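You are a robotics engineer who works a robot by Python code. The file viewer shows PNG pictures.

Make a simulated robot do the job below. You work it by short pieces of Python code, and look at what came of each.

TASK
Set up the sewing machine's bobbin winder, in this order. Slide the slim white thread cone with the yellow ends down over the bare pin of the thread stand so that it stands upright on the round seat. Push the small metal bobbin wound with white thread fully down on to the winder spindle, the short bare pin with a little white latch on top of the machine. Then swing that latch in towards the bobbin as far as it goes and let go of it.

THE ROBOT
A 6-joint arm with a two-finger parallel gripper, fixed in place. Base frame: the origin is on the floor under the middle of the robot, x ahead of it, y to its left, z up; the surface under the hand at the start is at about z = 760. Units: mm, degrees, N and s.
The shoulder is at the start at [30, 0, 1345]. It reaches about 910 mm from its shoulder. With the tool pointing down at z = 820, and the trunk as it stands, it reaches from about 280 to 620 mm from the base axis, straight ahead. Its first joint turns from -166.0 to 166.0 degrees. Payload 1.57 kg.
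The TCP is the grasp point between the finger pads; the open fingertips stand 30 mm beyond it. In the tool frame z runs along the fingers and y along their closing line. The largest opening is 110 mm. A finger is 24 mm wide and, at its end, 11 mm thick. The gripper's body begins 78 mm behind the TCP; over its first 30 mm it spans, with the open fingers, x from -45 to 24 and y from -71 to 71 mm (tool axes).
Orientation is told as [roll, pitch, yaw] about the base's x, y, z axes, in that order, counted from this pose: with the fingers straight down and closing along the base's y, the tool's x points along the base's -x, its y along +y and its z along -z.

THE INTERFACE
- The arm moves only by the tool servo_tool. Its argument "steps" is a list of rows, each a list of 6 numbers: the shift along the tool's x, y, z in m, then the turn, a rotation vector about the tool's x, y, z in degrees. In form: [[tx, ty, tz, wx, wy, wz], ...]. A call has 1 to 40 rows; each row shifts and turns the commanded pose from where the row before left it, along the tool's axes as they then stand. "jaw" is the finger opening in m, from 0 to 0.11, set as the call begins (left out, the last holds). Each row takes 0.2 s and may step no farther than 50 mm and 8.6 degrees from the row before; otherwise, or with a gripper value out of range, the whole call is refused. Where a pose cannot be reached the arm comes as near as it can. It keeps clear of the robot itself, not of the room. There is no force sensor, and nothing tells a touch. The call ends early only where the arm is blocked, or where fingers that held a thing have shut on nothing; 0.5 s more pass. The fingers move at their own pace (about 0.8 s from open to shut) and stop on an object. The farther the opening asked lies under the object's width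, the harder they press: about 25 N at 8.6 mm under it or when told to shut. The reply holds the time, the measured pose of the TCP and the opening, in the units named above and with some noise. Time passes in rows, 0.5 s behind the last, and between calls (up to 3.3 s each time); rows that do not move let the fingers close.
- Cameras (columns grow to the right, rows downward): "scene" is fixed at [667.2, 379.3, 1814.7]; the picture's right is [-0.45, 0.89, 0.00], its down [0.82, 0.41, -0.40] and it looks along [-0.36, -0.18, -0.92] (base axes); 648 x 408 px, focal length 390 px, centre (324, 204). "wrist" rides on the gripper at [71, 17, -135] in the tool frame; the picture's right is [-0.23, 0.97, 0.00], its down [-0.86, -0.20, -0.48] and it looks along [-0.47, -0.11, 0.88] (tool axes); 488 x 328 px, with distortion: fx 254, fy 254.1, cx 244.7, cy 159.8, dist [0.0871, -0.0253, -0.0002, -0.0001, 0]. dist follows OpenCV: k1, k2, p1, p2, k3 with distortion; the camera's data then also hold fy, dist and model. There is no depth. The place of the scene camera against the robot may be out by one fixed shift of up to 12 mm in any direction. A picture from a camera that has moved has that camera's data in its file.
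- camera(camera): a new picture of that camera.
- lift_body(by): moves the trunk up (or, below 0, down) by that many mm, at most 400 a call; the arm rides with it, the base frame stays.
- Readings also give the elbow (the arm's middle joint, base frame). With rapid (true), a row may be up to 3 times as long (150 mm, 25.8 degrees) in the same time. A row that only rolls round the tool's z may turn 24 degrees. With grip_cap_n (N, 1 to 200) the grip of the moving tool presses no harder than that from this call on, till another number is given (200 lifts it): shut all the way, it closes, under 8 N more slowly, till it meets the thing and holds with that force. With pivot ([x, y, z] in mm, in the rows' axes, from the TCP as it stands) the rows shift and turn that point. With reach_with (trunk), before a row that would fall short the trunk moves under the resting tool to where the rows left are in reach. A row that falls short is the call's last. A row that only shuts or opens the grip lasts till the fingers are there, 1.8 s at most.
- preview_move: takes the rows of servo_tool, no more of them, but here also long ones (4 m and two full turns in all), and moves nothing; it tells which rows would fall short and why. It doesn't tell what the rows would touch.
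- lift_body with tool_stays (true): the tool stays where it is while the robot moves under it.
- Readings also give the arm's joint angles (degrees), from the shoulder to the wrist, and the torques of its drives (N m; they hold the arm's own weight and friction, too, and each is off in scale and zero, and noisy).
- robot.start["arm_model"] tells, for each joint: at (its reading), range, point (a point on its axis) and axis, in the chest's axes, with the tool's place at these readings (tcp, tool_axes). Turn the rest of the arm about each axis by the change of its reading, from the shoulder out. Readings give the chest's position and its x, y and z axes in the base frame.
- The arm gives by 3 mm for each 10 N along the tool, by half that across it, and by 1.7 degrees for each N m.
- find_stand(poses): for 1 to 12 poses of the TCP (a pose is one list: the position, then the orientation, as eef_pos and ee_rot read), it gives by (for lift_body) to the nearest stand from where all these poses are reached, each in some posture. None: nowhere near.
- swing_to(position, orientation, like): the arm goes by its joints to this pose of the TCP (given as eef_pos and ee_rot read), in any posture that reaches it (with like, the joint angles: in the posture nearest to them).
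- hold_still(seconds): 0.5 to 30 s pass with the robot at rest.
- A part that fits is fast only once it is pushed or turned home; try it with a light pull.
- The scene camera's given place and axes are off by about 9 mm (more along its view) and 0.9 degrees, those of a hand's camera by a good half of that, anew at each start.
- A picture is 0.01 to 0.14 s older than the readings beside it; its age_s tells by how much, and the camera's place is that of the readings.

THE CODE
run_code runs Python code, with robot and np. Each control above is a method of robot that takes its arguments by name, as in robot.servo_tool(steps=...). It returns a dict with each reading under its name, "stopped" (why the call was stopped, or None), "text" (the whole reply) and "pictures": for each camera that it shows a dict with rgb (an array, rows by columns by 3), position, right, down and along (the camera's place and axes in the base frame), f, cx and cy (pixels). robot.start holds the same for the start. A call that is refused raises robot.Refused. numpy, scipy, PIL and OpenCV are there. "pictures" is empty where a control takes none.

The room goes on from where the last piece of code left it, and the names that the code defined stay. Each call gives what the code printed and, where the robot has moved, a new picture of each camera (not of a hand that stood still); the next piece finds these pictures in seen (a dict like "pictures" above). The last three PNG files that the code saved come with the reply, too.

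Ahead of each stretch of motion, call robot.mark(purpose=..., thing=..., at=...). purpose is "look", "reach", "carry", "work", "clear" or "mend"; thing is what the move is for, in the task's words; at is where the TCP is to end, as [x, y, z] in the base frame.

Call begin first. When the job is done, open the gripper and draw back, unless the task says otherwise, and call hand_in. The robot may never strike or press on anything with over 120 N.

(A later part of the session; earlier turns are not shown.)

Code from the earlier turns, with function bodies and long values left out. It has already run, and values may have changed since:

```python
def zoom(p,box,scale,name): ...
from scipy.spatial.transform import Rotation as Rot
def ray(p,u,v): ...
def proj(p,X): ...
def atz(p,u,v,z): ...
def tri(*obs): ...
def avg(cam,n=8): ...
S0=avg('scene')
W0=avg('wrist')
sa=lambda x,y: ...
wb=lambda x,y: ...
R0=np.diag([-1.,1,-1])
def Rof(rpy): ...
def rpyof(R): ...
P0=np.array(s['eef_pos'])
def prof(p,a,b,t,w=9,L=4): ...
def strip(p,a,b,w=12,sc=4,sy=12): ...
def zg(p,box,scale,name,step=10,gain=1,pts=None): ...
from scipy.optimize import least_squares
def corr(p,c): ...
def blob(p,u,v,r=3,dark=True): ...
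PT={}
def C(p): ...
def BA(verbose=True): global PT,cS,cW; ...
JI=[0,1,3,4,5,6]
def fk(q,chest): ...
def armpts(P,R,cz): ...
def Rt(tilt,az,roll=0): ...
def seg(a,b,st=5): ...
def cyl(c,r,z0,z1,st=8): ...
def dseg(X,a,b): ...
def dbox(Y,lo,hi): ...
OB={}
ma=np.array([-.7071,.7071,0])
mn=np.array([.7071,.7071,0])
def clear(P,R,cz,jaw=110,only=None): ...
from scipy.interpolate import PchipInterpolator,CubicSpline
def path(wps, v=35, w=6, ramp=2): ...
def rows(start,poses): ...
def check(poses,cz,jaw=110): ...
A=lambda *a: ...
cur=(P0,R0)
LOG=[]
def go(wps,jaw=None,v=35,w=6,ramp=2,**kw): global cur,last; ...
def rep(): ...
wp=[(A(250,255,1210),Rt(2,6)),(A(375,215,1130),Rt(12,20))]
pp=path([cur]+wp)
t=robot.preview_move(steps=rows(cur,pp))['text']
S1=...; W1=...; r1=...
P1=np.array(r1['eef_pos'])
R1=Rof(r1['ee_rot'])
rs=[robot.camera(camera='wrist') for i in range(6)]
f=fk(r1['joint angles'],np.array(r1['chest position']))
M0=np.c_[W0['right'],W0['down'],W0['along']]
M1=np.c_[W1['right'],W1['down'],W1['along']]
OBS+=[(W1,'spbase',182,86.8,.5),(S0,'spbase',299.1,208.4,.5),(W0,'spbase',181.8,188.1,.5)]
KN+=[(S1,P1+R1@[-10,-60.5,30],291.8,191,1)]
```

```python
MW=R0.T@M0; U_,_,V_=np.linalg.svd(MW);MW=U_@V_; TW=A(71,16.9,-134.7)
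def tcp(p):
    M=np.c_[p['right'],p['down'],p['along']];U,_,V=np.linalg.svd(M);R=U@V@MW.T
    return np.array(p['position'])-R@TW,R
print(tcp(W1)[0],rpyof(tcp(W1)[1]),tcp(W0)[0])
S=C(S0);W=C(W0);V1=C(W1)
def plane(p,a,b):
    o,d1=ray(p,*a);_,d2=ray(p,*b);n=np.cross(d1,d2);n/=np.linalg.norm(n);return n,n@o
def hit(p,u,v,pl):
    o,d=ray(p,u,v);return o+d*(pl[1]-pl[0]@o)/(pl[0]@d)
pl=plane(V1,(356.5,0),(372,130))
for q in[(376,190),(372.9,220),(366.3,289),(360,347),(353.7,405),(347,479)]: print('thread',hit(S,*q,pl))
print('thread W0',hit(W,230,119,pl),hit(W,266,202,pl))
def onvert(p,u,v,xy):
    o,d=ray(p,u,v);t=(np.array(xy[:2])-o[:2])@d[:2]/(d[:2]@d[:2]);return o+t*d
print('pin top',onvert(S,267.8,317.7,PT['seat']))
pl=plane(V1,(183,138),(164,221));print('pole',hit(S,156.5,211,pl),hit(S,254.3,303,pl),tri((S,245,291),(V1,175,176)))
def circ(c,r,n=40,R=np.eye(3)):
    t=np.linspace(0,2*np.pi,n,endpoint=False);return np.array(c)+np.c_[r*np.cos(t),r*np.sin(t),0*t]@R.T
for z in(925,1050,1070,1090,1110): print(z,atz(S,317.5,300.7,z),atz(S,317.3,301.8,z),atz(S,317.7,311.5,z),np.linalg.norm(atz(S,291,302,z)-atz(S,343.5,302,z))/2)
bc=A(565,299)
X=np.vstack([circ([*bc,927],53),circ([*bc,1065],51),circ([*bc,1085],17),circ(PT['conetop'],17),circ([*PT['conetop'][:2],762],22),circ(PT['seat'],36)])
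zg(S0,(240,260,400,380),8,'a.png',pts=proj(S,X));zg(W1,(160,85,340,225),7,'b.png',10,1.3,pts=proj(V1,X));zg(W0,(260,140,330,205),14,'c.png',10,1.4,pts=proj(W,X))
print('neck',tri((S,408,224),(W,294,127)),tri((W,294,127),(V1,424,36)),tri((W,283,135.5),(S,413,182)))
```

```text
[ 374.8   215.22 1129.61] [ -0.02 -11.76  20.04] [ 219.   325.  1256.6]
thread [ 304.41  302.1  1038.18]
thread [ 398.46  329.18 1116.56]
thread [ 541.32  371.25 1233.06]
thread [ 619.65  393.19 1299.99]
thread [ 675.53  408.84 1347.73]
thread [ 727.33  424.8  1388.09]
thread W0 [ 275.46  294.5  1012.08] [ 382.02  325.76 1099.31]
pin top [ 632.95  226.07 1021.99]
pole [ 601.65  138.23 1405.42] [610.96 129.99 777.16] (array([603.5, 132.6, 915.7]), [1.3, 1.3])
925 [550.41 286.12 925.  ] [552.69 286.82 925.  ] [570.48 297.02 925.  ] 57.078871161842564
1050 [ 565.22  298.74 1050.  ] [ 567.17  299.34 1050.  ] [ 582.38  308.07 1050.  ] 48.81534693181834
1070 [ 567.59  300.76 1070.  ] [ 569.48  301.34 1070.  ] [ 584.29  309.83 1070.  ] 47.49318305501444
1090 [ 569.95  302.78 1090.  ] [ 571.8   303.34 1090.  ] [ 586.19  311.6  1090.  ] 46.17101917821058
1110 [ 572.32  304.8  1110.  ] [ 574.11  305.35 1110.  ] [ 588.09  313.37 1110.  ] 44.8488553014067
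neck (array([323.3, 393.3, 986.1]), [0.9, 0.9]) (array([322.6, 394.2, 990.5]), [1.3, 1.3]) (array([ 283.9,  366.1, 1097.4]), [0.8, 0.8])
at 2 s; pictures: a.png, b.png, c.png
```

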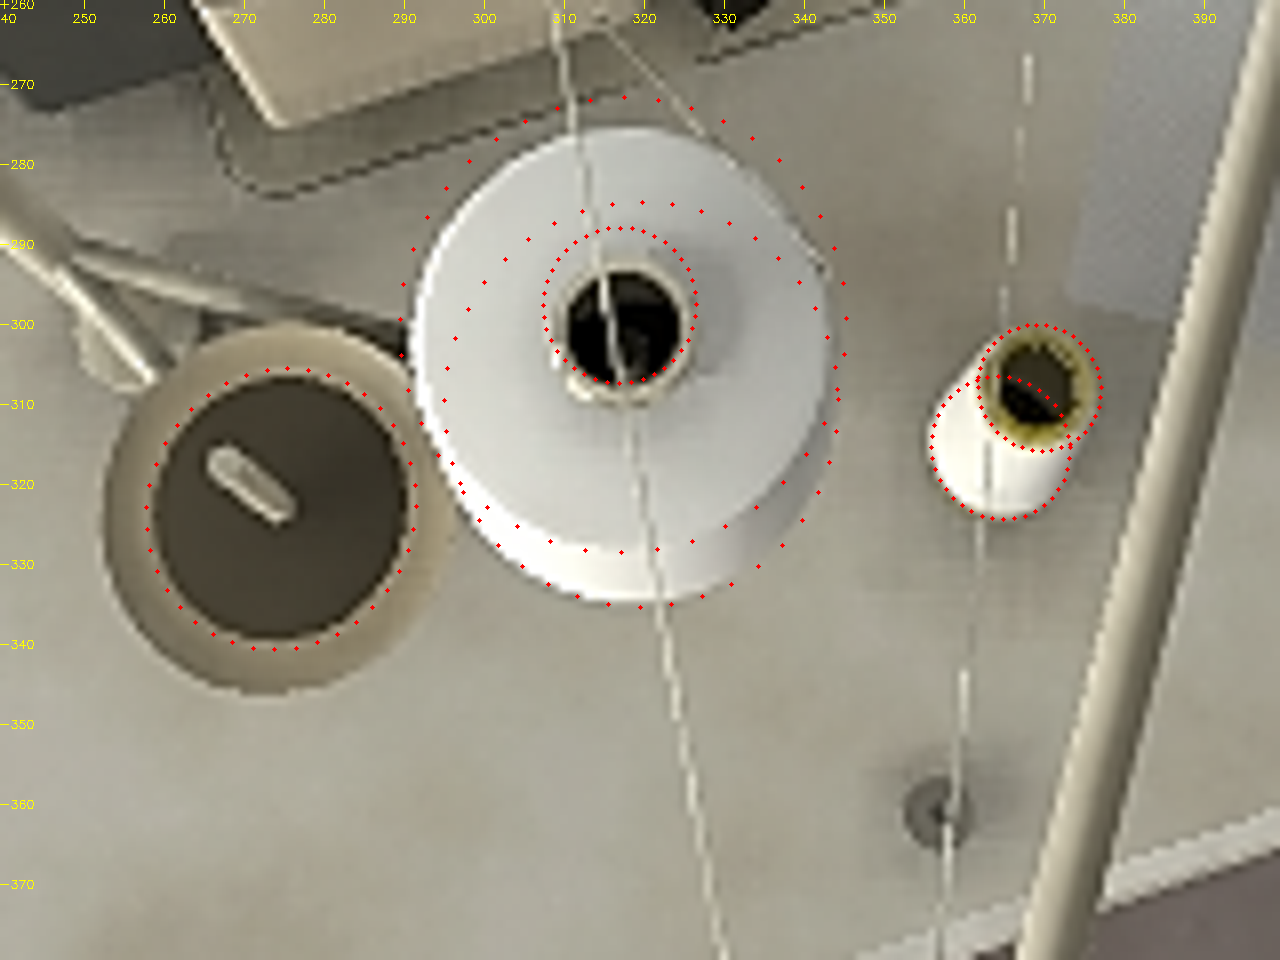

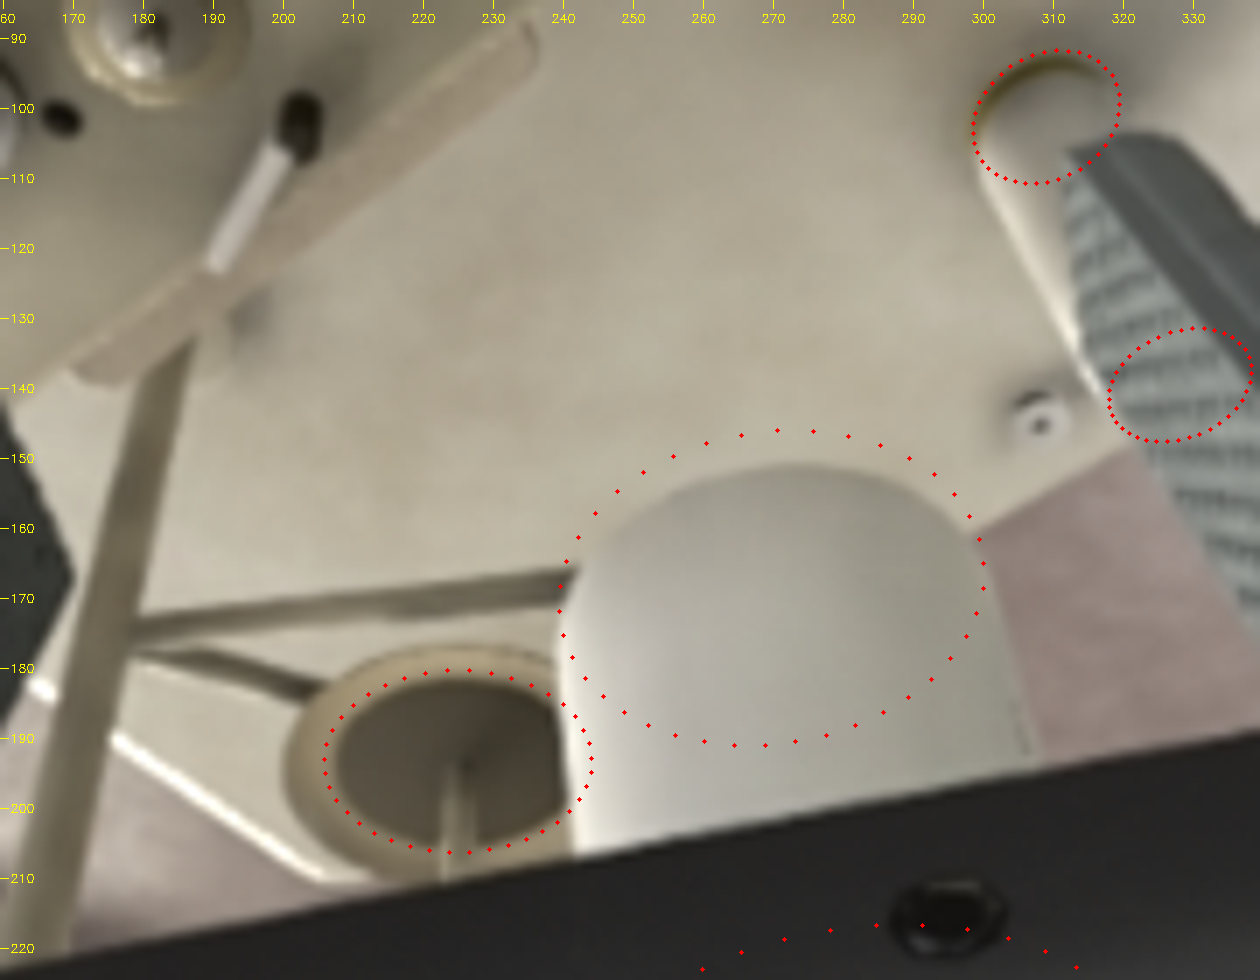

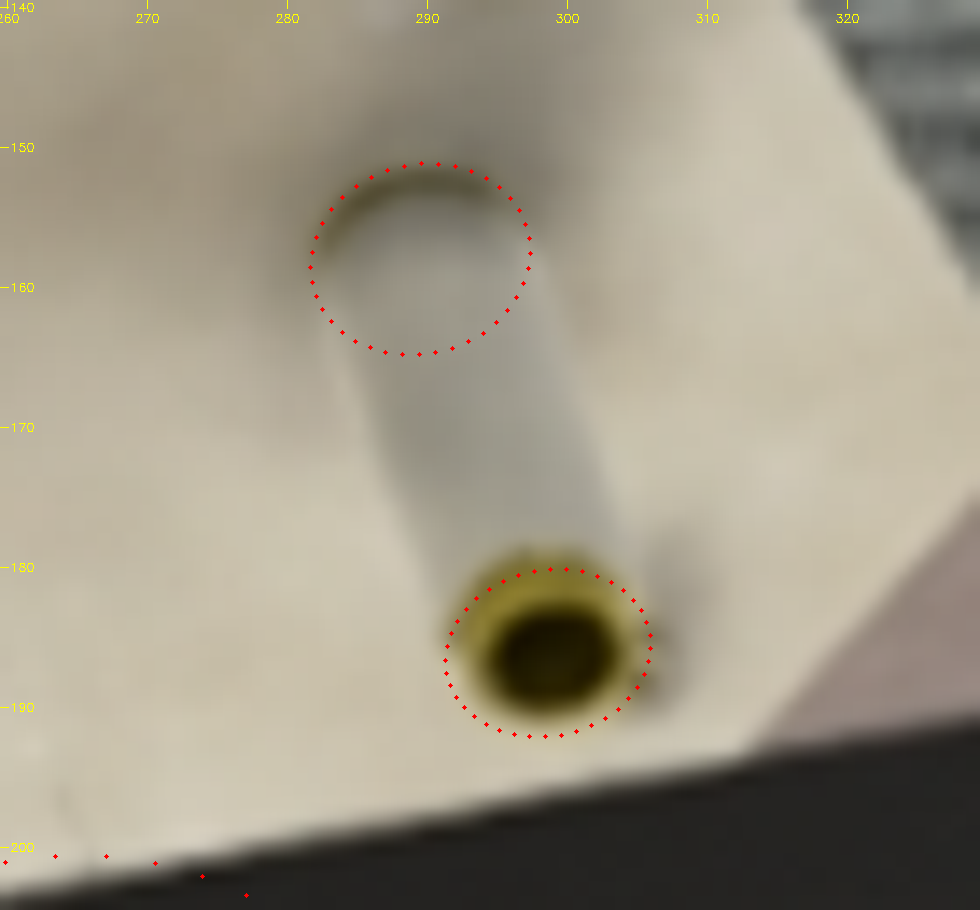

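```python
OB['rods']=(np.vstack([seg((602,136,1385),(567,301,1385)),seg((567,301,1385),(285,352,1385)),seg((285,352,1385),(727,425,1390)),seg((602,136,1385),(633,226,1383))]),5)
OB['pole']=(seg((605,132,760),(602,136,1405)),9)
OB['big']=(np.vstack([cyl((567,301),51,915,990),cyl((567,301),49.5,990,1060),cyl((567,301),16,1050,1072)]),0)
OB['thread']=(seg((276,294,1015),(727,425,1388)),0)
OB['thread2']=(seg((535,338,1060),(567,301,1380)),0)
OB['lamp']=(np.vstack([seg((272,337,995),(323,394,989)),seg((323,394,989),(284,366,1098)),seg((284,366,1098),(258,430,1115)),cyl((258,430),15,1085,1125)]),4)
cs=[atz(S,*q,987) for q in[(247,206),(261,237),(415,155),(430,184)]];print([ (round(c@ma),round(c@mn)) for c in cs])
print('backbox',[(X:=tri(a,b)[0],round(X@ma),round(X@mn),tri(a,b)[1]) for a,b in[((S,319.5,246.5),(V1,236,92)),((S,264.5,260.5),(V1,173,139))]])
OB['mach']=(np.array([ma*a+mn*b+[0,0,z] for a in np.arange(-270,135,6) for b,z in [(b,987) for b in np.arange(357,435,7)]+[(434,z) for z in np.arange(900,987,8)]]),0)
print('dome',tri((W,216.5,143),(V1,287,16)),'knob',tri((W,166.8,204.3),(V1,148.3,107.5)))
OB['knobs']=(np.vstack([cyl((316,258),16,987,997),cyl((316,258),8,987,1005),cyl((309,274),7,987,1015),cyl((415,133),10,987,1010),seg((276,294,987),(276,294,1020))]),0)
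def clear(P,R,cz,jaw=110,only=None):
    sh,el,f0,w,L=armpts(P,R,cz);out={};fd=(f0-w)/316.8
    for n,(X,r) in OB.items():
        if only and n not in only: continue
        Y=(X-P)@R;Ya=Y.copy();Ya[:,1]=abs(Ya[:,1]);h=max(55,jaw/2+16)
        d={'fing':np.minimum(dbox(Ya,(-12,jaw/2,-5),(12,jaw/2+11,30)),dbox(Ya,(-13,jaw/2,-78),(13,jaw/2+15,-5))),
           'body':dbox(Y,(-25,-h,-140),(25,h,-78)),'box':dbox(Y,(-46,-17,-125),(0,17,-80)),
           'cam':dbox(Y,(20,-8,-165),(92,42,-122)),'wrist':dseg(X,P-165*R[:,2],w)-33,'wj':np.linalg.norm(X-w,axis=1)-46,'fore':np.minimum(dseg(X,f0,w)-28,dseg(X,w+70*fd,w)-36),'upper':dseg(X,sh,el)-55}
        k=min(d,key=lambda k:d[k].min());out[n]=(round(float(d[k].min()-r)),k)
    out['reach']=(round(664-L),'');return out
cone=A(509.5,393.6,0);pin=A(633,226,0);Z=A(0,0,1)
print('PICK')
for tilt in(35,40,45,50):
    for az in(35,40,45,50):
        R=Rt(tilt,az);print(tilt,az,clear(cone+868*Z-12*R[:,2],R,1345,58,['big','thread','mach','knobs']))
print('PLACE')
for tilt in(35,40,45,50):
    for az in(0,10,20,30):
        R=Rt(tilt,az);print(tilt,az,clear(pin+(868-762+926)*Z-12*R[:,2],R,1345,50,['big','pole']),clear(pin+(868-762+1035)*Z-12*R[:,2],R,1345,36,['rods']))
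print('BOB')
for cz in(1010,1150):
  for tilt in(15,20,25,30):
    for az in(-10,0,10,20,30):
        R=Rt(tilt,az);print(cz,tilt,az,clear(A(616.7,421.4,767)-27*R[:,2],R,cz,40,['big','thread','mach']))
```

```text
[(-275, 354), (-263, 435), (130, 353), (133, 433)]
backbox [(array([435.6, 229. , 905.3]), -146, 470, [1.9, 1.9]), (array([523.5, 134.2, 912.7]), -275, 465, [0.1, 0.1])]
dome (array([318. , 258.6, 996.7]), [0.7, 0.7]) knob (array([ 418.1,  130. , 1003.7]), [0.2, 0.2])
PICK
35 35 {'big': (9, 'body'), 'thread': (-18, 'wj'), 'mach': (29, 'cam'), 'knobs': (51, 'cam'), 'reach': (118, '')}
35 40 {'big': (5, 'body'), 'thread': (-8, 'wj'), 'mach': (28, 'cam'), 'knobs': (50, 'cam'), 'reach': (119, '')}
35 45 {'big': (1, 'body'), 'thread': (3, 'wj'), 'mach': (28, 'cam'), 'knobs': (48, 'cam'), 'reach': (118, '')}
35 50 {'big': (-2, 'body'), 'thread': (14, 'wj'), 'mach': (25, 'cam'), 'knobs': (47, 'cam'), 'reach': (116, '')}
40 35 {'big': (12, 'body'), 'thread': (-14, 'wj'), 'mach': (22, 'cam'), 'knobs': (35, 'wj'), 'reach': (126, '')}
40 40 {'big': (7, 'body'), 'thread': (-2, 'wj'), 'mach': (21, 'cam'), 'knobs': (39, 'wj'), 'reach': (127, '')}
40 45 {'big': (2, 'body'), 'thread': (11, 'wj'), 'mach': (21, 'cam'), 'knobs': (45, 'wj'), 'reach': (126, '')}
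40 50 {'big': (-1, 'body'), 'thread': (24, 'wj'), 'mach': (18, 'cam'), 'knobs': (53, 'wj'), 'reach': (124, '')}
45 35 {'big': (16, 'body'), 'thread': (-9, 'wj'), 'mach': (17, 'cam'), 'knobs': (13, 'wj'), 'reach': (132, '')}
45 40 {'big': (11, 'body'), 'thread': (5, 'wj'), 'mach': (15, 'cam'), 'knobs': (19, 'wj'), 'reach': (133, '')}
45 45 {'big': (5, 'body'), 'thread': (19, 'wj'), 'mach': (15, 'cam'), 'knobs': (26, 'wj'), 'reach': (132, '')}
45 50 {'big': (0, 'body'), 'thread': (33, 'wj'), 'mach': (12, 'cam'), 'knobs': (34, 'wj'), 'reach': (129, '')}
50 35 {'big': (19, 'fing'), 'thread': (-3, 'wj'), 'mach': (1, 'wj'), 'knobs': (-8, 'wj'), 'reach': (135, '')}
50 40 {'big': (14, 'body'), 'thread': (12, 'wj'), 'mach': (0, 'wj'), 'knobs': (-1, 'wj'), 'reach': (135, '')}
50 45 {'big': (7, 'body'), 'thread': (28, 'wj'), 'mach': (0, 'wj'), 'knobs': (7, 'wj'), 'reach': (134, '')}
50 50 {'big': (2, 'body'), 'thread': (43, 'wj'), 'mach': (0, 'wj'), 'knobs': (18, 'wj'), 'reach': (131, '')}
PLACE
35 0 {'pole': (28, 'body'), 'big': (-1, 'fing'), 'reach': (143, '')} {'rods': (44, 'wj'), 'reach': (153, '')}
35 10 {'pole': (21, 'body'), 'big': (-1, 'fing'), 'reach': (152, '')} {'rods': (52, 'wj'), 'reach': (162, '')}
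35 20 {'pole': (12, 'body'), 'big': (4, 'fing'), 'reach': (155, '')} {'rods': (51, 'wj'), 'reach': (165, '')}
35 30 {'pole': (0, 'body'), 'big': (8, 'fing'), 'reach': (152, '')} {'rods': (46, 'wj'), 'reach': (163, '')}
40 0 {'pole': (29, 'body'), 'big': (-4, 'fing'), 'reach': (155, '')} {'rods': (52, 'wj'), 'reach': (169, '')}
40 10 {'pole': (21, 'body'), 'big': (-2, 'fing'), 'reach': (165, '')} {'rods': (74, 'wj'), 'reach': (179, '')}
40 20 {'pole': (12, 'body'), 'big': (4, 'fing'), 'reach': (169, '')} {'rods': (72, 'wj'), 'reach': (183, '')}
40 30 {'pole': (0, 'body'), 'big': (8, 'fing'), 'reach': (166, '')} {'rods': (66, 'wj'), 'reach': (180, '')}
45 0 {'pole': (31, 'body'), 'big': (-5, 'fing'), 'reach': (166, '')} {'rods': (63, 'wj'), 'reach': (183, '')}
45 10 {'pole': (21, 'body'), 'big': (-2, 'fing'), 'reach': (177, '')} {'rods': (89, 'wj'), 'reach': (195, '')}
45 20 {'pole': (12, 'body'), 'big': (4, 'fing'), 'reach': (181, '')} {'rods': (93, 'wj'), 'reach': (199, '')}
45 30 {'pole': (1, 'body'), 'big': (8, 'fing'), 'reach': (178, '')} {'rods': (87, 'wj'), 'reach': (195, '')}
50 0 {'pole': (35, 'body'), 'big': (-7, 'fing'), 'reach': (174, '')} {'rods': (75, 'wj'), 'reach': (195, '')}
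50 10 {'pole': (22, 'body'), 'big': (-4, 'fing'), 'reach': (186, '')} {'rods': (101, 'wj'), 'reach': (208, '')}
50 20 {'pole': (12, 'body'), 'big': (4, 'fing'), 'reach': (190, '')} {'rods': (114, 'wj'), 'reach': (213, '')}
50 30 {'pole': (1, 'body'), 'big': (8, 'fing'), 'reach': (187, '')} {'rods': (107, 'wj'), 'reach': (209, '')}
BOB
1010 15 -10 {'big': (21, 'body'), 'thread': (17, 'fore'), 'mach': (-23, 'upper'), 'reach': (-12, '')}
1010 15 0 {'big': (14, 'body'), 'thread': (22, 'fore'), 'mach': (-23, 'upper'), 'reach': (-4, '')}
1010 15 10 {'big': (4, 'body'), 'thread': (21, 'fore'), 'mach': (7, 'upper'), 'reach': (3, '')}
1010 15 20 {'big': (-2, 'body'), 'thread': (24, 'fore'), 'mach': (26, 'upper'), 'reach': (8, '')}
1010 15 30 {'big': (-10, 'fore'), 'thread': (31, 'fore'), 'mach': (33, 'upper'), 'reach': (10, '')}
1010 20 -10 {'big': (21, 'body'), 'thread': (2, 'fore'), 'mach': (-2, 'upper'), 'reach': (2, '')}
1010 20 0 {'big': (14, 'body'), 'thread': (-1, 'fore'), 'mach': (38, 'upper'), 'reach': (13, '')}
1010 20 10 {'big': (4, 'body'), 'thread': (5, 'fore'), 'mach': (57, 'upper'), 'reach': (23, '')}
1010 20 20 {'big': (-5, 'body'), 'thread': (14, 'fore'), 'mach': (68, 'upper'), 'reach': (29, '')}
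1010 20 30 {'big': (-15, 'wj'), 'thread': (24, 'fore'), 'mach': (73, 'upper'), 'reach': (32, '')}
1010 25 -10 {'big': (22, 'body'), 'thread': (-18, 'fore'), 'mach': (38, 'upper'), 'reach': (15, '')}
1010 25 0 {'big': (14, 'body'), 'thread': (-14, 'fore'), 'mach': (64, 'upper'), 'reach': (30, '')}
1010 25 10 {'big': (4, 'body'), 'thread': (-4, 'fore'), 'mach': (81, 'upper'), 'reach': (42, '')}
1010 25 20 {'big': (-5, 'body'), 'thread': (8, 'fore'), 'mach': (91, 'upper'), 'reach': (50, '')}
1010 25 30 {'big': (-15, 'wj'), 'thread': (22, 'fore'), 'mach': (91, 'fore'), 'reach': (54, '')}
1010 30 -10 {'big': (26, 'body'), 'thread': (-25, 'fore'), 'mach': (55, 'upper'), 'reach': (28, '')}
1010 30 0 {'big': (15, 'body'), 'thread': (-23, 'fore'), 'mach': (80, 'upper'), 'reach': (45, '')}
1010 30 10 {'big': (4, 'body'), 'thread': (-11, 'fore'), 'mach': (87, 'fore'), 'reach': (60, '')}
1010 30 20 {'big': (-5, 'body'), 'thread': (5, 'fore'), 'mach': (86, 'fore'), 'reach': (70, '')}
1010 30 30 {'big': (-10, 'wj'), 'thread': (22, 'fore'), 'mach': (84, 'fore'), 'reach': (75, '')}
1150 15 -10 {'big': (21, 'body'), 'thread': (-1, 'fore'), 'mach': (47, 'upper'), 'reach': (-23, '')}
1150 15 0 {'big': (14, 'body'), 'thread': (5, 'fore'), 'mach': (46, 'upper'), 'reach': (-15, '')}
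1150 15 10 {'big': (4, 'body'), 'thread': (12, 'fore'), 'mach': (45, 'upper'), 'reach': (-8, '')}
1150 15 20 {'big': (-2, 'body'), 'thread': (20, 'fore'), 'mach': (45, 'upper'), 'reach': (-4, '')}
1150 15 30 {'big': (-10, 'fore'), 'thread': (29, 'fore'), 'mach': (45, 'upper'), 'reach': (-1, '')}
1150 20 -10 {'big': (21, 'body'), 'thread': (-9, 'fore'), 'mach': (42, 'upper'), 'reach': (-11, '')}
1150 20 0 {'big': (14, 'body'), 'thread': (-5, 'fore'), 'mach': (57, 'upper'), 'reach': (1, '')}
1150 20 10 {'big': (4, 'body'), 'thread': (-3, 'fore'), 'mach': (97, 'upper'), 'reach': (10, '')}
1150 20 20 {'big': (-5, 'body'), 'thread': (6, 'fore'), 'mach': (112, 'upper'), 'reach': (16, '')}
1150 20 30 {'big': (-15, 'wj'), 'thread': (17, 'fore'), 'mach': (115, 'fore'), 'reach': (19, '')}
1150 25 -10 {'big': (22, 'body'), 'thread': (-21, 'fore'), 'mach': (52, 'upper'), 'reach': (1, '')}
1150 25 0 {'big': (14, 'body'), 'thread': (-21, 'fore'), 'mach': (105, 'upper'), 'reach': (15, '')}
1150 25 10 {'big': (4, 'body'), 'thread': (-12, 'fore'), 'mach': (114, 'fore'), 'reach': (26, '')}
1150 25 20 {'big': (-5, 'body'), 'thread': (1, 'fore'), 'mach': (114, 'fore'), 'reach': (34, '')}
1150 25 30 {'big': (-15, 'wj'), 'thread': (15, 'fore'), 'mach': (113, 'fore'), 'reach': (39, '')}
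1150 30 -10 {'big': (26, 'body'), 'thread': (-18, 'fore'), 'mach': (87, 'upper'), 'reach': (10, '')}
1150 30 0 {'big': (15, 'body'), 'thread': (-24, 'fore'), 'mach': (107, 'fore'), 'reach': (28, '')}
1150 30 10 {'big': (4, 'body'), 'thread': (-19, 'fore'), 'mach': (108, 'fore'), 'reach': (41, '')}
1150 30 20 {'big': (-5, 'body'), 'thread': (-3, 'fore'), 'mach': (106, 'fore'), 'reach': (51, '')}
1150 30 30 {'big': (-10, 'wj'), 'thread': (15, 'fore'), 'mach': (101, 'fore'), 'reach': (56, '')}
at 2 s; pictures: none, as the robot has not moved
```

```python
from scipy.optimize import minimize
def ik(P,R,cz,q0):
    def r(x):
        q=np.zeros(7);q[JI]=x;p,Rr,_,_=fk(q,A(-.8,-.4,cz))
        return np.r_[p-P,Rot.from_matrix(Rr@R.T).as_rotvec(degrees=True)*4,(x-np.array(q0)[JI])*.02]
    o=least_squares(r,np.array(q0)[JI]);q=np.zeros(7);q[JI]=o.x;return q
def iks(pp,cz,q0):
    for p,r in pp:
        q0=ik(p,r,cz,q0);print(p.round(0),q0[JI].round(0),{k:v for k,v in clear(p,r,cz,JAW).items() if v[0]<25})
rad=lambda p:np.degrees(np.arctan2(p[1]+.4,p[0]-29.2))
OB['cone']=(np.vstack([cyl(cone,19,762,860),cyl(cone,17,860,901)]),0)
for tilt in(42,45,47):
  for gz in(868,878):
    for off in(12,17):
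      for az in(39.4,42):
        R=Rt(tilt,az);R2=Rt(tilt,22);print(tilt,gz,off,az,clear(cone+gz*Z-off*R[:,2],R,1345,56,['big','thread','mach','knobs']),clear(pin+(gz-762+926)*Z-off*R2[:,2],R2,1345,44,['big','pole']))
JAW=58
Rg=Rt(45,41);G=cone+876*Z-15*Rg[:,2];print(G)
w1=A(455,300,1040);w2=A(484,369,950)
wp=[(A(410,245,1100),Rt(22,rad(A(410,245,0)))),(w1,Rt(36,rad(w1))),(w2,Rt(44,41)),(G,Rg)]
pp=path([cur]+wp,25,5);iks(pp,1345.5,last['joint angles'])
```

```text
42 868 12 39.4 {'big': (9, 'body'), 'thread': (-1, 'wj'), 'mach': (18, 'cam'), 'knobs': (30, 'wj'), 'reach': (129, '')} {'pole': (10, 'body'), 'big': (8, 'fing'), 'reach': (174, '')}
42 868 12 42 {'big': (6, 'body'), 'thread': (6, 'wj'), 'mach': (18, 'cam'), 'knobs': (33, 'wj'), 'reach': (129, '')} {'pole': (10, 'body'), 'big': (8, 'fing'), 'reach': (174, '')}
42 868 17 39.4 {'big': (11, 'body'), 'thread': (-3, 'wj'), 'mach': (15, 'cam'), 'knobs': (30, 'wj'), 'reach': (134, '')} {'pole': (10, 'body'), 'big': (8, 'fing'), 'reach': (178, '')}
42 868 17 42 {'big': (8, 'body'), 'thread': (5, 'wj'), 'mach': (14, 'cam'), 'knobs': (33, 'wj'), 'reach': (134, '')} {'pole': (10, 'body'), 'big': (8, 'fing'), 'reach': (178, '')}
42 878 12 39.4 {'big': (9, 'body'), 'thread': (-5, 'wj'), 'mach': (18, 'cam'), 'knobs': (36, 'wj'), 'reach': (135, '')} {'pole': (10, 'body'), 'big': (8, 'fing'), 'reach': (176, '')}
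42 878 12 42 {'big': (6, 'body'), 'thread': (2, 'wj'), 'mach': (18, 'cam'), 'knobs': (39, 'wj'), 'reach': (135, '')} {'pole': (10, 'body'), 'big': (8, 'fing'), 'reach': (176, '')}
42 878 17 39.4 {'big': (11, 'body'), 'thread': (-6, 'wj'), 'mach': (15, 'cam'), 'knobs': (36, 'wj'), 'reach': (140, '')} {'pole': (10, 'body'), 'big': (8, 'fing'), 'reach': (180, '')}
42 878 17 42 {'big': (8, 'body'), 'thread': (2, 'wj'), 'mach': (15, 'cam'), 'knobs': (39, 'wj'), 'reach': (139, '')} {'pole': (10, 'body'), 'big': (8, 'fing'), 'reach': (180, '')}
45 868 12 39.4 {'big': (12, 'body'), 'thread': (3, 'wj'), 'mach': (15, 'cam'), 'knobs': (18, 'wj'), 'reach': (133, '')} {'pole': (10, 'body'), 'big': (8, 'fing'), 'reach': (181, '')}
45 868 12 42 {'big': (8, 'body'), 'thread': (10, 'wj'), 'mach': (15, 'cam'), 'knobs': (22, 'wj'), 'reach': (132, '')} {'pole': (10, 'body'), 'big': (8, 'fing'), 'reach': (181, '')}
45 868 17 39.4 {'big': (13, 'body'), 'thread': (2, 'wj'), 'mach': (11, 'cam'), 'knobs': (17, 'wj'), 'reach': (137, '')} {'pole': (10, 'body'), 'big': (8, 'fing'), 'reach': (185, '')}
45 868 17 42 {'big': (9, 'body'), 'thread': (9, 'wj'), 'mach': (11, 'cam'), 'knobs': (22, 'wj'), 'reach': (137, '')} {'pole': (10, 'body'), 'big': (8, 'fing'), 'reach': (185, '')}
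45 878 12 39.4 {'big': (11, 'body'), 'thread': (-1, 'wj'), 'mach': (15, 'cam'), 'knobs': (24, 'wj'), 'reach': (138, '')} {'pole': (10, 'body'), 'big': (8, 'fing'), 'reach': (183, '')}
45 878 12 42 {'big': (8, 'body'), 'thread': (7, 'wj'), 'mach': (14, 'cam'), 'knobs': (28, 'wj'), 'reach': (138, '')} {'pole': (10, 'body'), 'big': (8, 'fing'), 'reach': (183, '')}
45 878 17 39.4 {'big': (13, 'body'), 'thread': (-1, 'wj'), 'mach': (11, 'cam'), 'knobs': (24, 'wj'), 'reach': (143, '')} {'pole': (10, 'body'), 'big': (8, 'fing'), 'reach': (188, '')}
45 878 17 42 {'big': (10, 'body'), 'thread': (6, 'wj'), 'mach': (11, 'cam'), 'knobs': (28, 'wj'), 'reach': (143, '')} {'pole': (10, 'body'), 'big': (8, 'fing'), 'reach': (188, '')}
47 868 12 39.4 {'big': (13, 'body'), 'thread': (6, 'wj'), 'mach': (12, 'wj'), 'knobs': (10, 'wj'), 'reach': (134, '')} {'pole': (10, 'body'), 'big': (8, 'fing'), 'reach': (185, '')}
47 868 12 42 {'big': (10, 'body'), 'thread': (14, 'wj'), 'mach': (12, 'wj'), 'knobs': (14, 'wj'), 'reach': (134, '')} {'pole': (10, 'body'), 'big': (8, 'fing'), 'reach': (185, '')}
47 868 17 39.4 {'big': (15, 'body'), 'thread': (5, 'wj'), 'mach': (9, 'cam'), 'knobs': (10, 'wj'), 'reach': (139, '')} {'pole': (10, 'body'), 'big': (8, 'fing'), 'reach': (189, '')}
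47 868 17 42 {'big': (11, 'body'), 'thread': (13, 'wj'), 'mach': (9, 'cam'), 'knobs': (14, 'wj'), 'reach': (139, '')} {'pole': (10, 'body'), 'big': (8, 'fing'), 'reach': (189, '')}
47 878 12 39.4 {'big': (12, 'body'), 'thread': (2, 'wj'), 'mach': (13, 'cam'), 'knobs': (16, 'wj'), 'reach': (140, '')} {'pole': (10, 'body'), 'big': (8, 'fing'), 'reach': (188, '')}
47 878 12 42 {'big': (9, 'body'), 'thread': (10, 'wj'), 'mach': (12, 'cam'), 'knobs': (20, 'wj'), 'reach': (139, '')} {'pole': (10, 'body'), 'big': (8, 'fing'), 'reach': (188, '')}
47 878 17 39.4 {'big': (14, 'fing'), 'thread': (1, 'wj'), 'mach': (9, 'cam'), 'knobs': (16, 'wj'), 'reach': (145, '')} {'pole': (10, 'body'), 'big': (8, 'fing'), 'reach': (192, '')}
47 878 17 42 {'big': (11, 'body'), 'thread': (10, 'wj'), 'mach': (9, 'cam'), 'knobs': (20, 'wj'), 'reach': (144, '')} {'pole': (10, 'body'), 'big': (8, 'fing'), 'reach': (192, '')}
[501.5  386.64 886.61]
[ 378.  217. 1128.] [-33.  27. 127. -15.  15.  18.] {}
[ 385.  222. 1123.] [-33.  28. 127. -14.  12.  16.] {}
[ 395.  231. 1114.] [-33.  30. 127. -12.   6.  12.] {}
[ 406.  241. 1104.] [-33.  33. 127.  -9.  -0.   9.] {}
[ 417.  252. 1092.] [-33.  36. 126.   1.  -7.   2.] {}
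[ 430.  266. 1078.] [-34.  39. 125.   3. -14.   4.] {}
[ 442.  281. 1062.] [-34.  44. 123.   6. -22.   5.] {'thread': (22, 'fing')}
[ 453.  296. 1045.] [-35.  48. 121.   7. -28.   7.] {'big': (23, 'fing'), 'thread': (5, 'body')}
[ 460.  311. 1028.] [-36.  52. 118.   8. -32.   9.] {'big': (12, 'fing'), 'thread': (-3, 'body')}
[ 467.  327. 1010.] [-36.  56. 115.   8. -36.  10.] {'big': (6, 'fing'), 'thread': (-7, 'body')}
[472. 342. 992.] [-37.  61. 111.   8. -39.  11.] {'big': (5, 'fing'), 'thread': (-3, 'body'), 'knobs': (16, 'cam')}
[477. 357. 973.] [-38.  65. 107.   7. -40.  11.] {'big': (9, 'fing'), 'thread': (9, 'cam'), 'mach': (14, 'cam'), 'knobs': (9, 'cam')}
[483. 368. 953.] [-38.  69. 103.   7. -41.  11.] {'big': (12, 'fing'), 'thread': (8, 'wrist'), 'mach': (5, 'cam'), 'knobs': (5, 'cam')}
[489. 376. 932.] [-39.  73.  98.   8. -41.  11.] {'big': (13, 'fing'), 'thread': (10, 'wrist'), 'mach': (-2, 'cam'), 'knobs': (11, 'cam'), 'cone': (15, 'fing')}
[495. 382. 910.] [-39.  77.  94.   8. -41.  11.] {'big': (13, 'fing'), 'thread': (3, 'wj'), 'mach': (5, 'cam'), 'cone': (11, 'fing')}
[499. 385. 894.] [-39.  80.  90.   8. -40.  11.] {'big': (12, 'body'), 'thread': (2, 'wj'), 'mach': (10, 'cam'), 'cone': (11, 'fing')}
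[501. 387. 887.] [-39.  81.  88.   7. -40.  11.] {'big': (10, 'body'), 'thread': (4, 'wj'), 'mach': (12, 'cam'), 'cone': (10, 'fing')}
at 2 s; pictures: none, as the robot has not moved
```

```python
def dists(P,R,cz,jaw,X,held=None):
    sh,el,f0,w,L=armpts(P,R,cz);fd=(f0-w)/316.8
    Y=(X-P)@R;Ya=Y.copy();Ya[:,1]=abs(Ya[:,1]);h=max(55,jaw/2+16)
    d=[np.minimum(dbox(Ya,(-12,jaw/2,-5),(12,jaw/2+11,30)),dbox(Ya,(-13,jaw/2,-78),(13,jaw/2+15,-5))),
       np.minimum(dbox(Y,(-25,-h,-140),(25,h,-78)),dbox(Y,(-46,-17,-125),(0,17,-80))),
       dbox(Y,(20,-8,-165),(92,42,-122)),np.minimum(dseg(X,P-165*R[:,2],w)-33,np.linalg.norm(X-w,axis=1)-46),np.minimum(dseg(X,f0,w)-28,dseg(X,w+70*fd,w)-36),dseg(X,sh,el)-55]
    if held is not None: d.append(dseg(Y,held[0],held[1])-held[2])
    return np.array(d),L
def optpath(init,cz,jaw,obs,held=None,want=24,N=12,wsm=.35,extra=None,nfev=25):
    init=np.array(init,float);sc=A(1,1,1,4,4)
    t=np.r_[0,np.cumsum(np.linalg.norm(np.diff(init*sc,axis=0),axis=1))];K=PchipInterpolator(t,init)(np.linspace(0,t[-1],N))
    Xs=[OB[n][0] if len(OB[n][0])<400 else OB[n][0][::3] for n in obs];X=np.vstack(Xs);idx=np.r_[0,np.cumsum([len(x) for x in Xs])][:-1];rr=np.array([OB[n][1]-(5 if 'thread' in n else 0) for n in obs])
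    cache={}
    def pen(k):
        key=k.tobytes()
        if key not in cache:
            d,L=dists(k[:3],Rt(*k[3:]),cz,jaw,X,held);m=np.minimum.reduceat(d,idx,axis=1)-rr
            cache[key]=np.r_[(np.maximum(want-m,0)**2/want).ravel(),max(0,345-L),max(0,L-652)*3,extra(k) if extra else 0]
        return cache[key]
    def r(x):
        K[1:-1]=x.reshape(-1,5)/sc
        return np.r_[np.concatenate([pen(k) for k in K[1:-1]]),wsm*np.diff(K*sc,2,axis=0).ravel(),.08*np.diff(K*sc,axis=0).ravel()]
    o=least_squares(r,(K[1:-1]*sc).ravel(),diff_step=3e-4,max_nfev=nfev);r(o.x);return K.copy()
def show(K,cz,jaw,held=None,skip=()):
    q0=last['joint angles']
    for k in K:
        R=Rt(*k[3:]);q0=ik(k[:3],R,cz,q0);c={a:v for a,v in clear(k[:3],R,cz,jaw).items() if v[0]<22 and a not in skip}
        if held is not None:
            for n in OB:
                d=(dseg((OB[n][0]-k[:3])@R,held[0],held[1])-held[2]).min()-OB[n][1]
                if d<22 and n not in skip: c['H'+n]=round(d)
        print(k.round(0),q0[4:].round(0),c)
toW=lambda K:[(k[:3].copy(),Rt(*k[3:])) for k in K]
Rg=Rt(44,41.5);G=cone+872*Z-12*Rg[:,2]
import time;t0=time.time()
KA=optpath([[375,215,1130,12,20],[430,270,1075,25,33],[480,350,985,33,38],[*G,44,41.5]],1345.5,56,['big','thread','mach','knobs','cone','lamp'],N=14)
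print(time.time()-t0);show(KA,1345.5,56)
```

```text
1.0182538032531738
[ 375.  215. 1130.   12.   20.] [-15.  17.  20.] {}
[ 387.  224. 1102.   13.   25.] [-15.  11.  18.] {}
[ 399.  233. 1074.   15.   29.] [-13.   5.  13.] {}
[ 411.  243. 1047.   16.   34.] [ 15.   1. -16.] {}
[ 422.  254. 1022.   18.   38.] [ 141.    3. -149.] {}
[432. 266. 999.  19.  41.] [ 148.    7. -161.] {}
[441. 281. 980.  21.  44.] [ 148.   10. -165.] {'thread': (20, 'body')}
[449. 298. 964.  23.  47.] [ 148.   13. -167.] {'thread': (13, 'body')}
[455. 320. 955.  26.  48.] [ 149.   15. -170.] {'big': (18, 'fing'), 'thread': (12, 'body')}
[462. 341. 954.  29.  49.] [ 150.   18. -172.] {'big': (18, 'fing'), 'thread': (16, 'body'), 'knobs': (19, 'cam')}
[471. 359. 952.  33.  49.] [ 153.   23. -176.] {'big': (18, 'fing'), 'thread': (12, 'wrist'), 'mach': (19, 'cam'), 'knobs': (20, 'cam')}
[483. 373. 944.  37.  48.] [ 156.   27. -180.] {'big': (14, 'body'), 'thread': (11, 'wrist'), 'mach': (17, 'cam'), 'knobs': (20, 'cam'), 'cone': (19, 'fing')}
[497. 383. 921.  41.  45.] [ 161.   33. -185.] {'big': (9, 'body'), 'thread': (7, 'wj'), 'mach': (11, 'cam'), 'cone': (9, 'fing')}
[503. 388. 881.  44.  42.] [ 166.   38. -189.] {'big': (8, 'body'), 'thread': (6, 'wj'), 'mach': (16, 'cam'), 'cone': (9, 'fing')}
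at 2 s; pictures: none, as the robot has not moved
```

```python
KA[1,3:]=[13.5,24.5];KA[2,3:]=[16,30];KA[3,3:]=[18,33];KA[4,3:]=[19.5,36];KA[5,3:]=[20.5,39.5];KA[6,3:]=[22,43];KA[7,3:]=[23.5,46]
JAW=56
pp=path([cur]+toW(KA[1:8]),28,5);iks(pp,1345.5,last['joint angles'])
t=robot.preview_move(steps=rows(cur,pp))['text'];print(t)
if 'would fall short' not in t:
    robot.mark(purpose='reach',thing='slim white thread cone',at=[round(float(x)) for x in G])
    go(toW(KA[1:8]),jaw=56,v=28,w=5)
    W2=avg('wrist');S2=avg('scene',4);r2=last
    X=np.vstack([circ([567,301,935],51),circ(PT['conetop'],16),circ([*PT['conetop'][:2],762],21),circ(PT['bob'],10.5)])
    zg(W2,(0,0,488,250),3,'a.png',20,1.3,pts=proj(C(W2),X));zg(S2,(240,120,440,340),5,'b.png')
```

```text
[ 378.  217. 1122.] [-34.  28. 127. -15.  15.  19.] {}
[ 385.  222. 1107.] [-33.  31. 126. -15.  12.  19.] {}
[ 394.  229. 1086.] [-33.  35. 125. -16.   6.  18.] {}
[ 403.  237. 1065.] [-33.  39. 124. -31.   1.  32.] {}
[ 413.  245. 1043.] [-32.  43. 122.  -6.  -4.   6.] {}
[ 422.  255. 1021.] [-32.  48. 119. -10.  -7.  10.] {}
[ 432.  266. 1000.] [-32.  52. 115. -16.  -9.  14.] {'thread': (24, 'body')}
[441. 280. 980.] [-32.  56. 112. -20. -12.  16.] {'thread': (20, 'body')}
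[446. 292. 969.] [-33.  58. 109. -23. -13.  17.] {'thread': (15, 'body')}
[449. 298. 964.] [-33.  60. 108. -24. -13.  18.] {'thread': (13, 'body')}
every row is in reach
stopped None pos [449.5 296.  964.2] err [ 0.78 -2.12 -0.09] rot err [-0.01  0.14  0.14] grip 56.1 
q [-32.8, 59.5, 0.0, 107.8, -25.1, -13.2, 19.0] tau [-1.67, -17.96, 0.48, -0.56, -0.16, -0.51, -0.16] chest [-0.9, -0.4, 1345.5] t 4.9
at 5 s; pictures: scene, wrist, a.png, b.png
```

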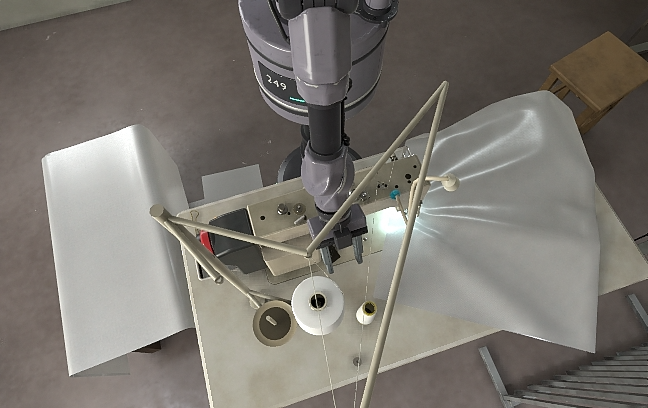

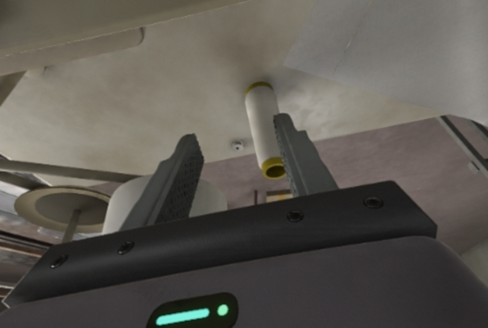

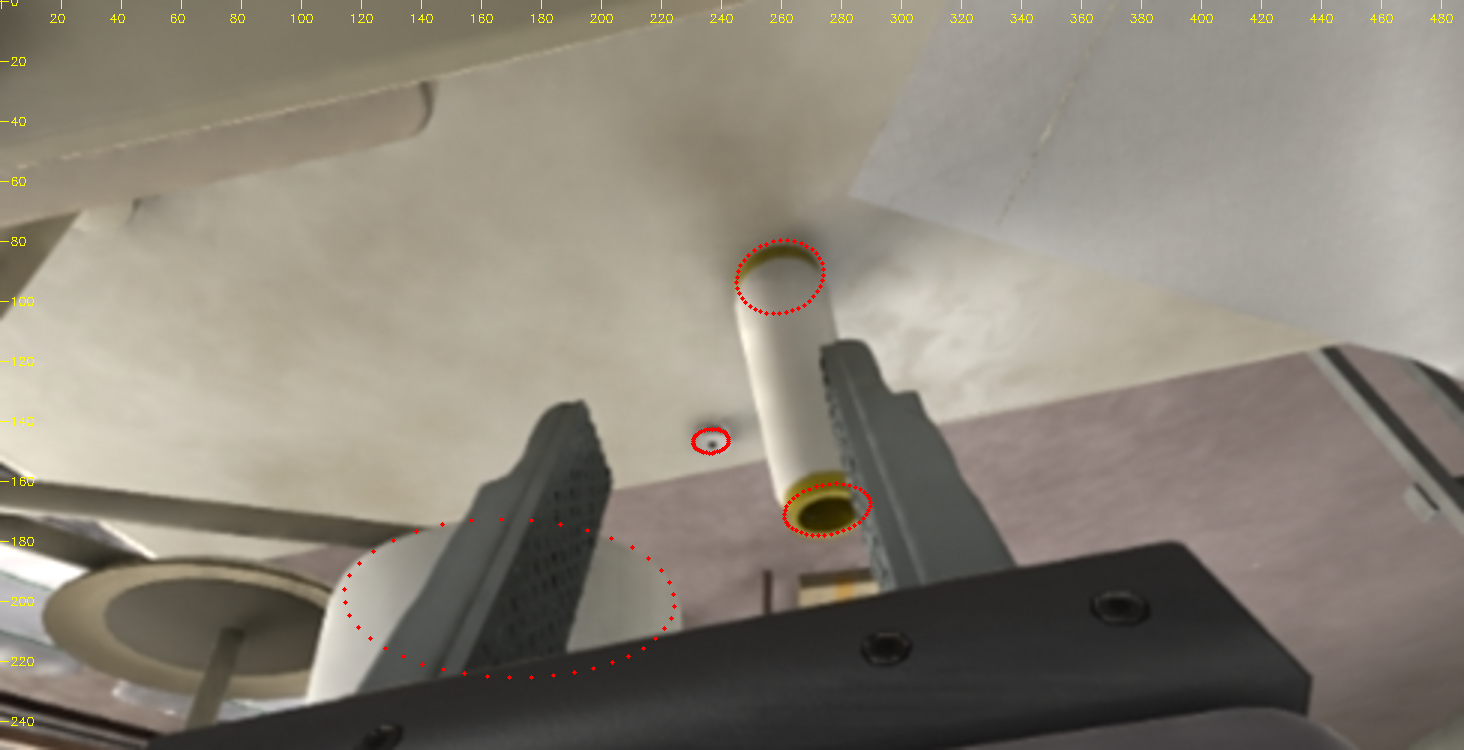

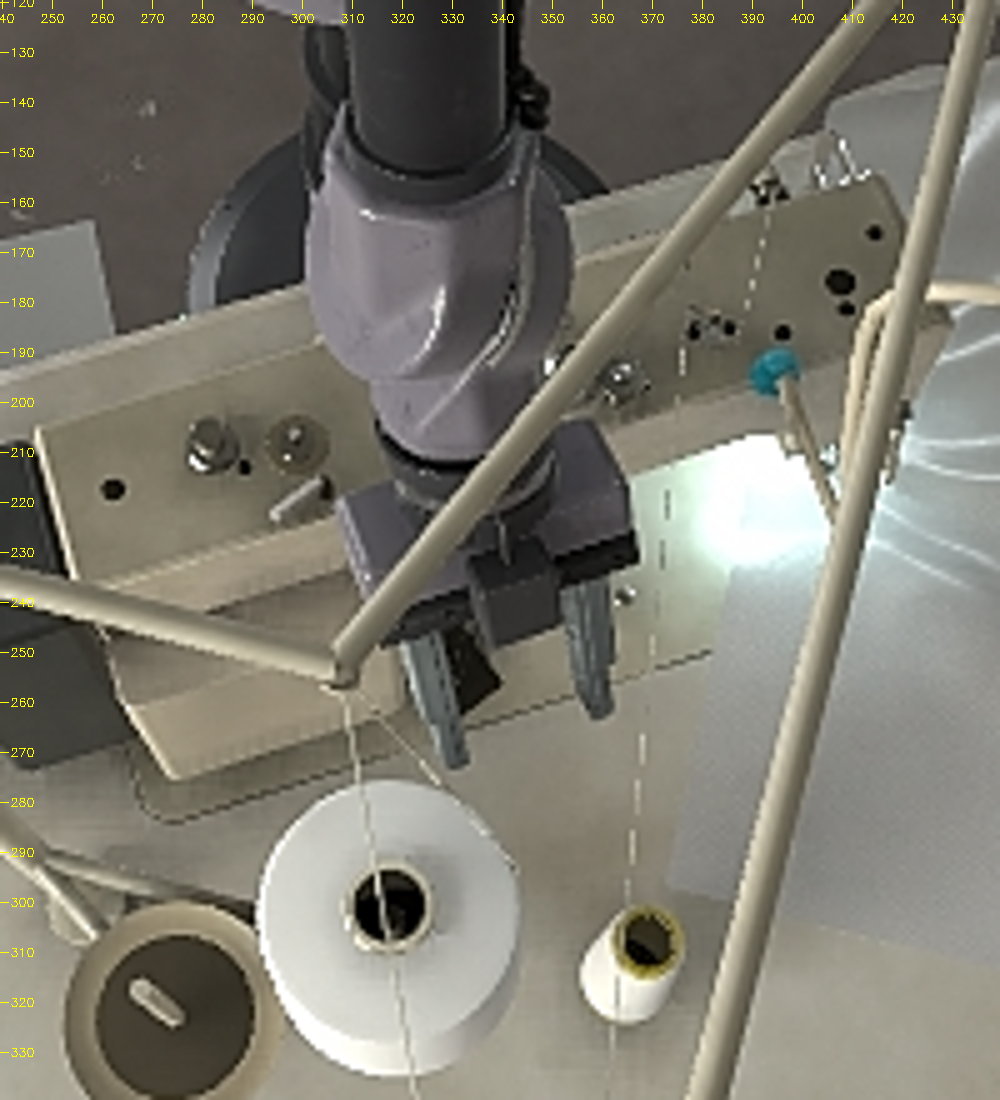

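```python
P2,R2=tcp(W2);print(P2,rpyof(R2),cur[0])
tips=lambda P,R,j,hw=10.5:[P+R@[x,y,30] for x in(-hw,hw) for y in(-j/2,j/2)]
zg(W2,(180,100,300,190),11,'a.png',5,1.5,pts=proj(C(W2),tips(P2,R2,56)))
zg(W2,(0,170,130,250),10,'b.png',5,1.5,pts=proj(C(W2),np.vstack([circ(PT['seat'],33.5),PT['seat']])))
zg(S2,(300,230,390,330),11,'c.png',5,1.2,pts=proj(C(S2),[P2+R2@[-10,y,30] for y in(-33.5,33.5)]))
```

```text
[448.95 296.28 964.25] [  0.11 -23.35  46.08] [448.72 298.12 964.29]
at 5 s; pictures: a.png, b.png, c.png
```

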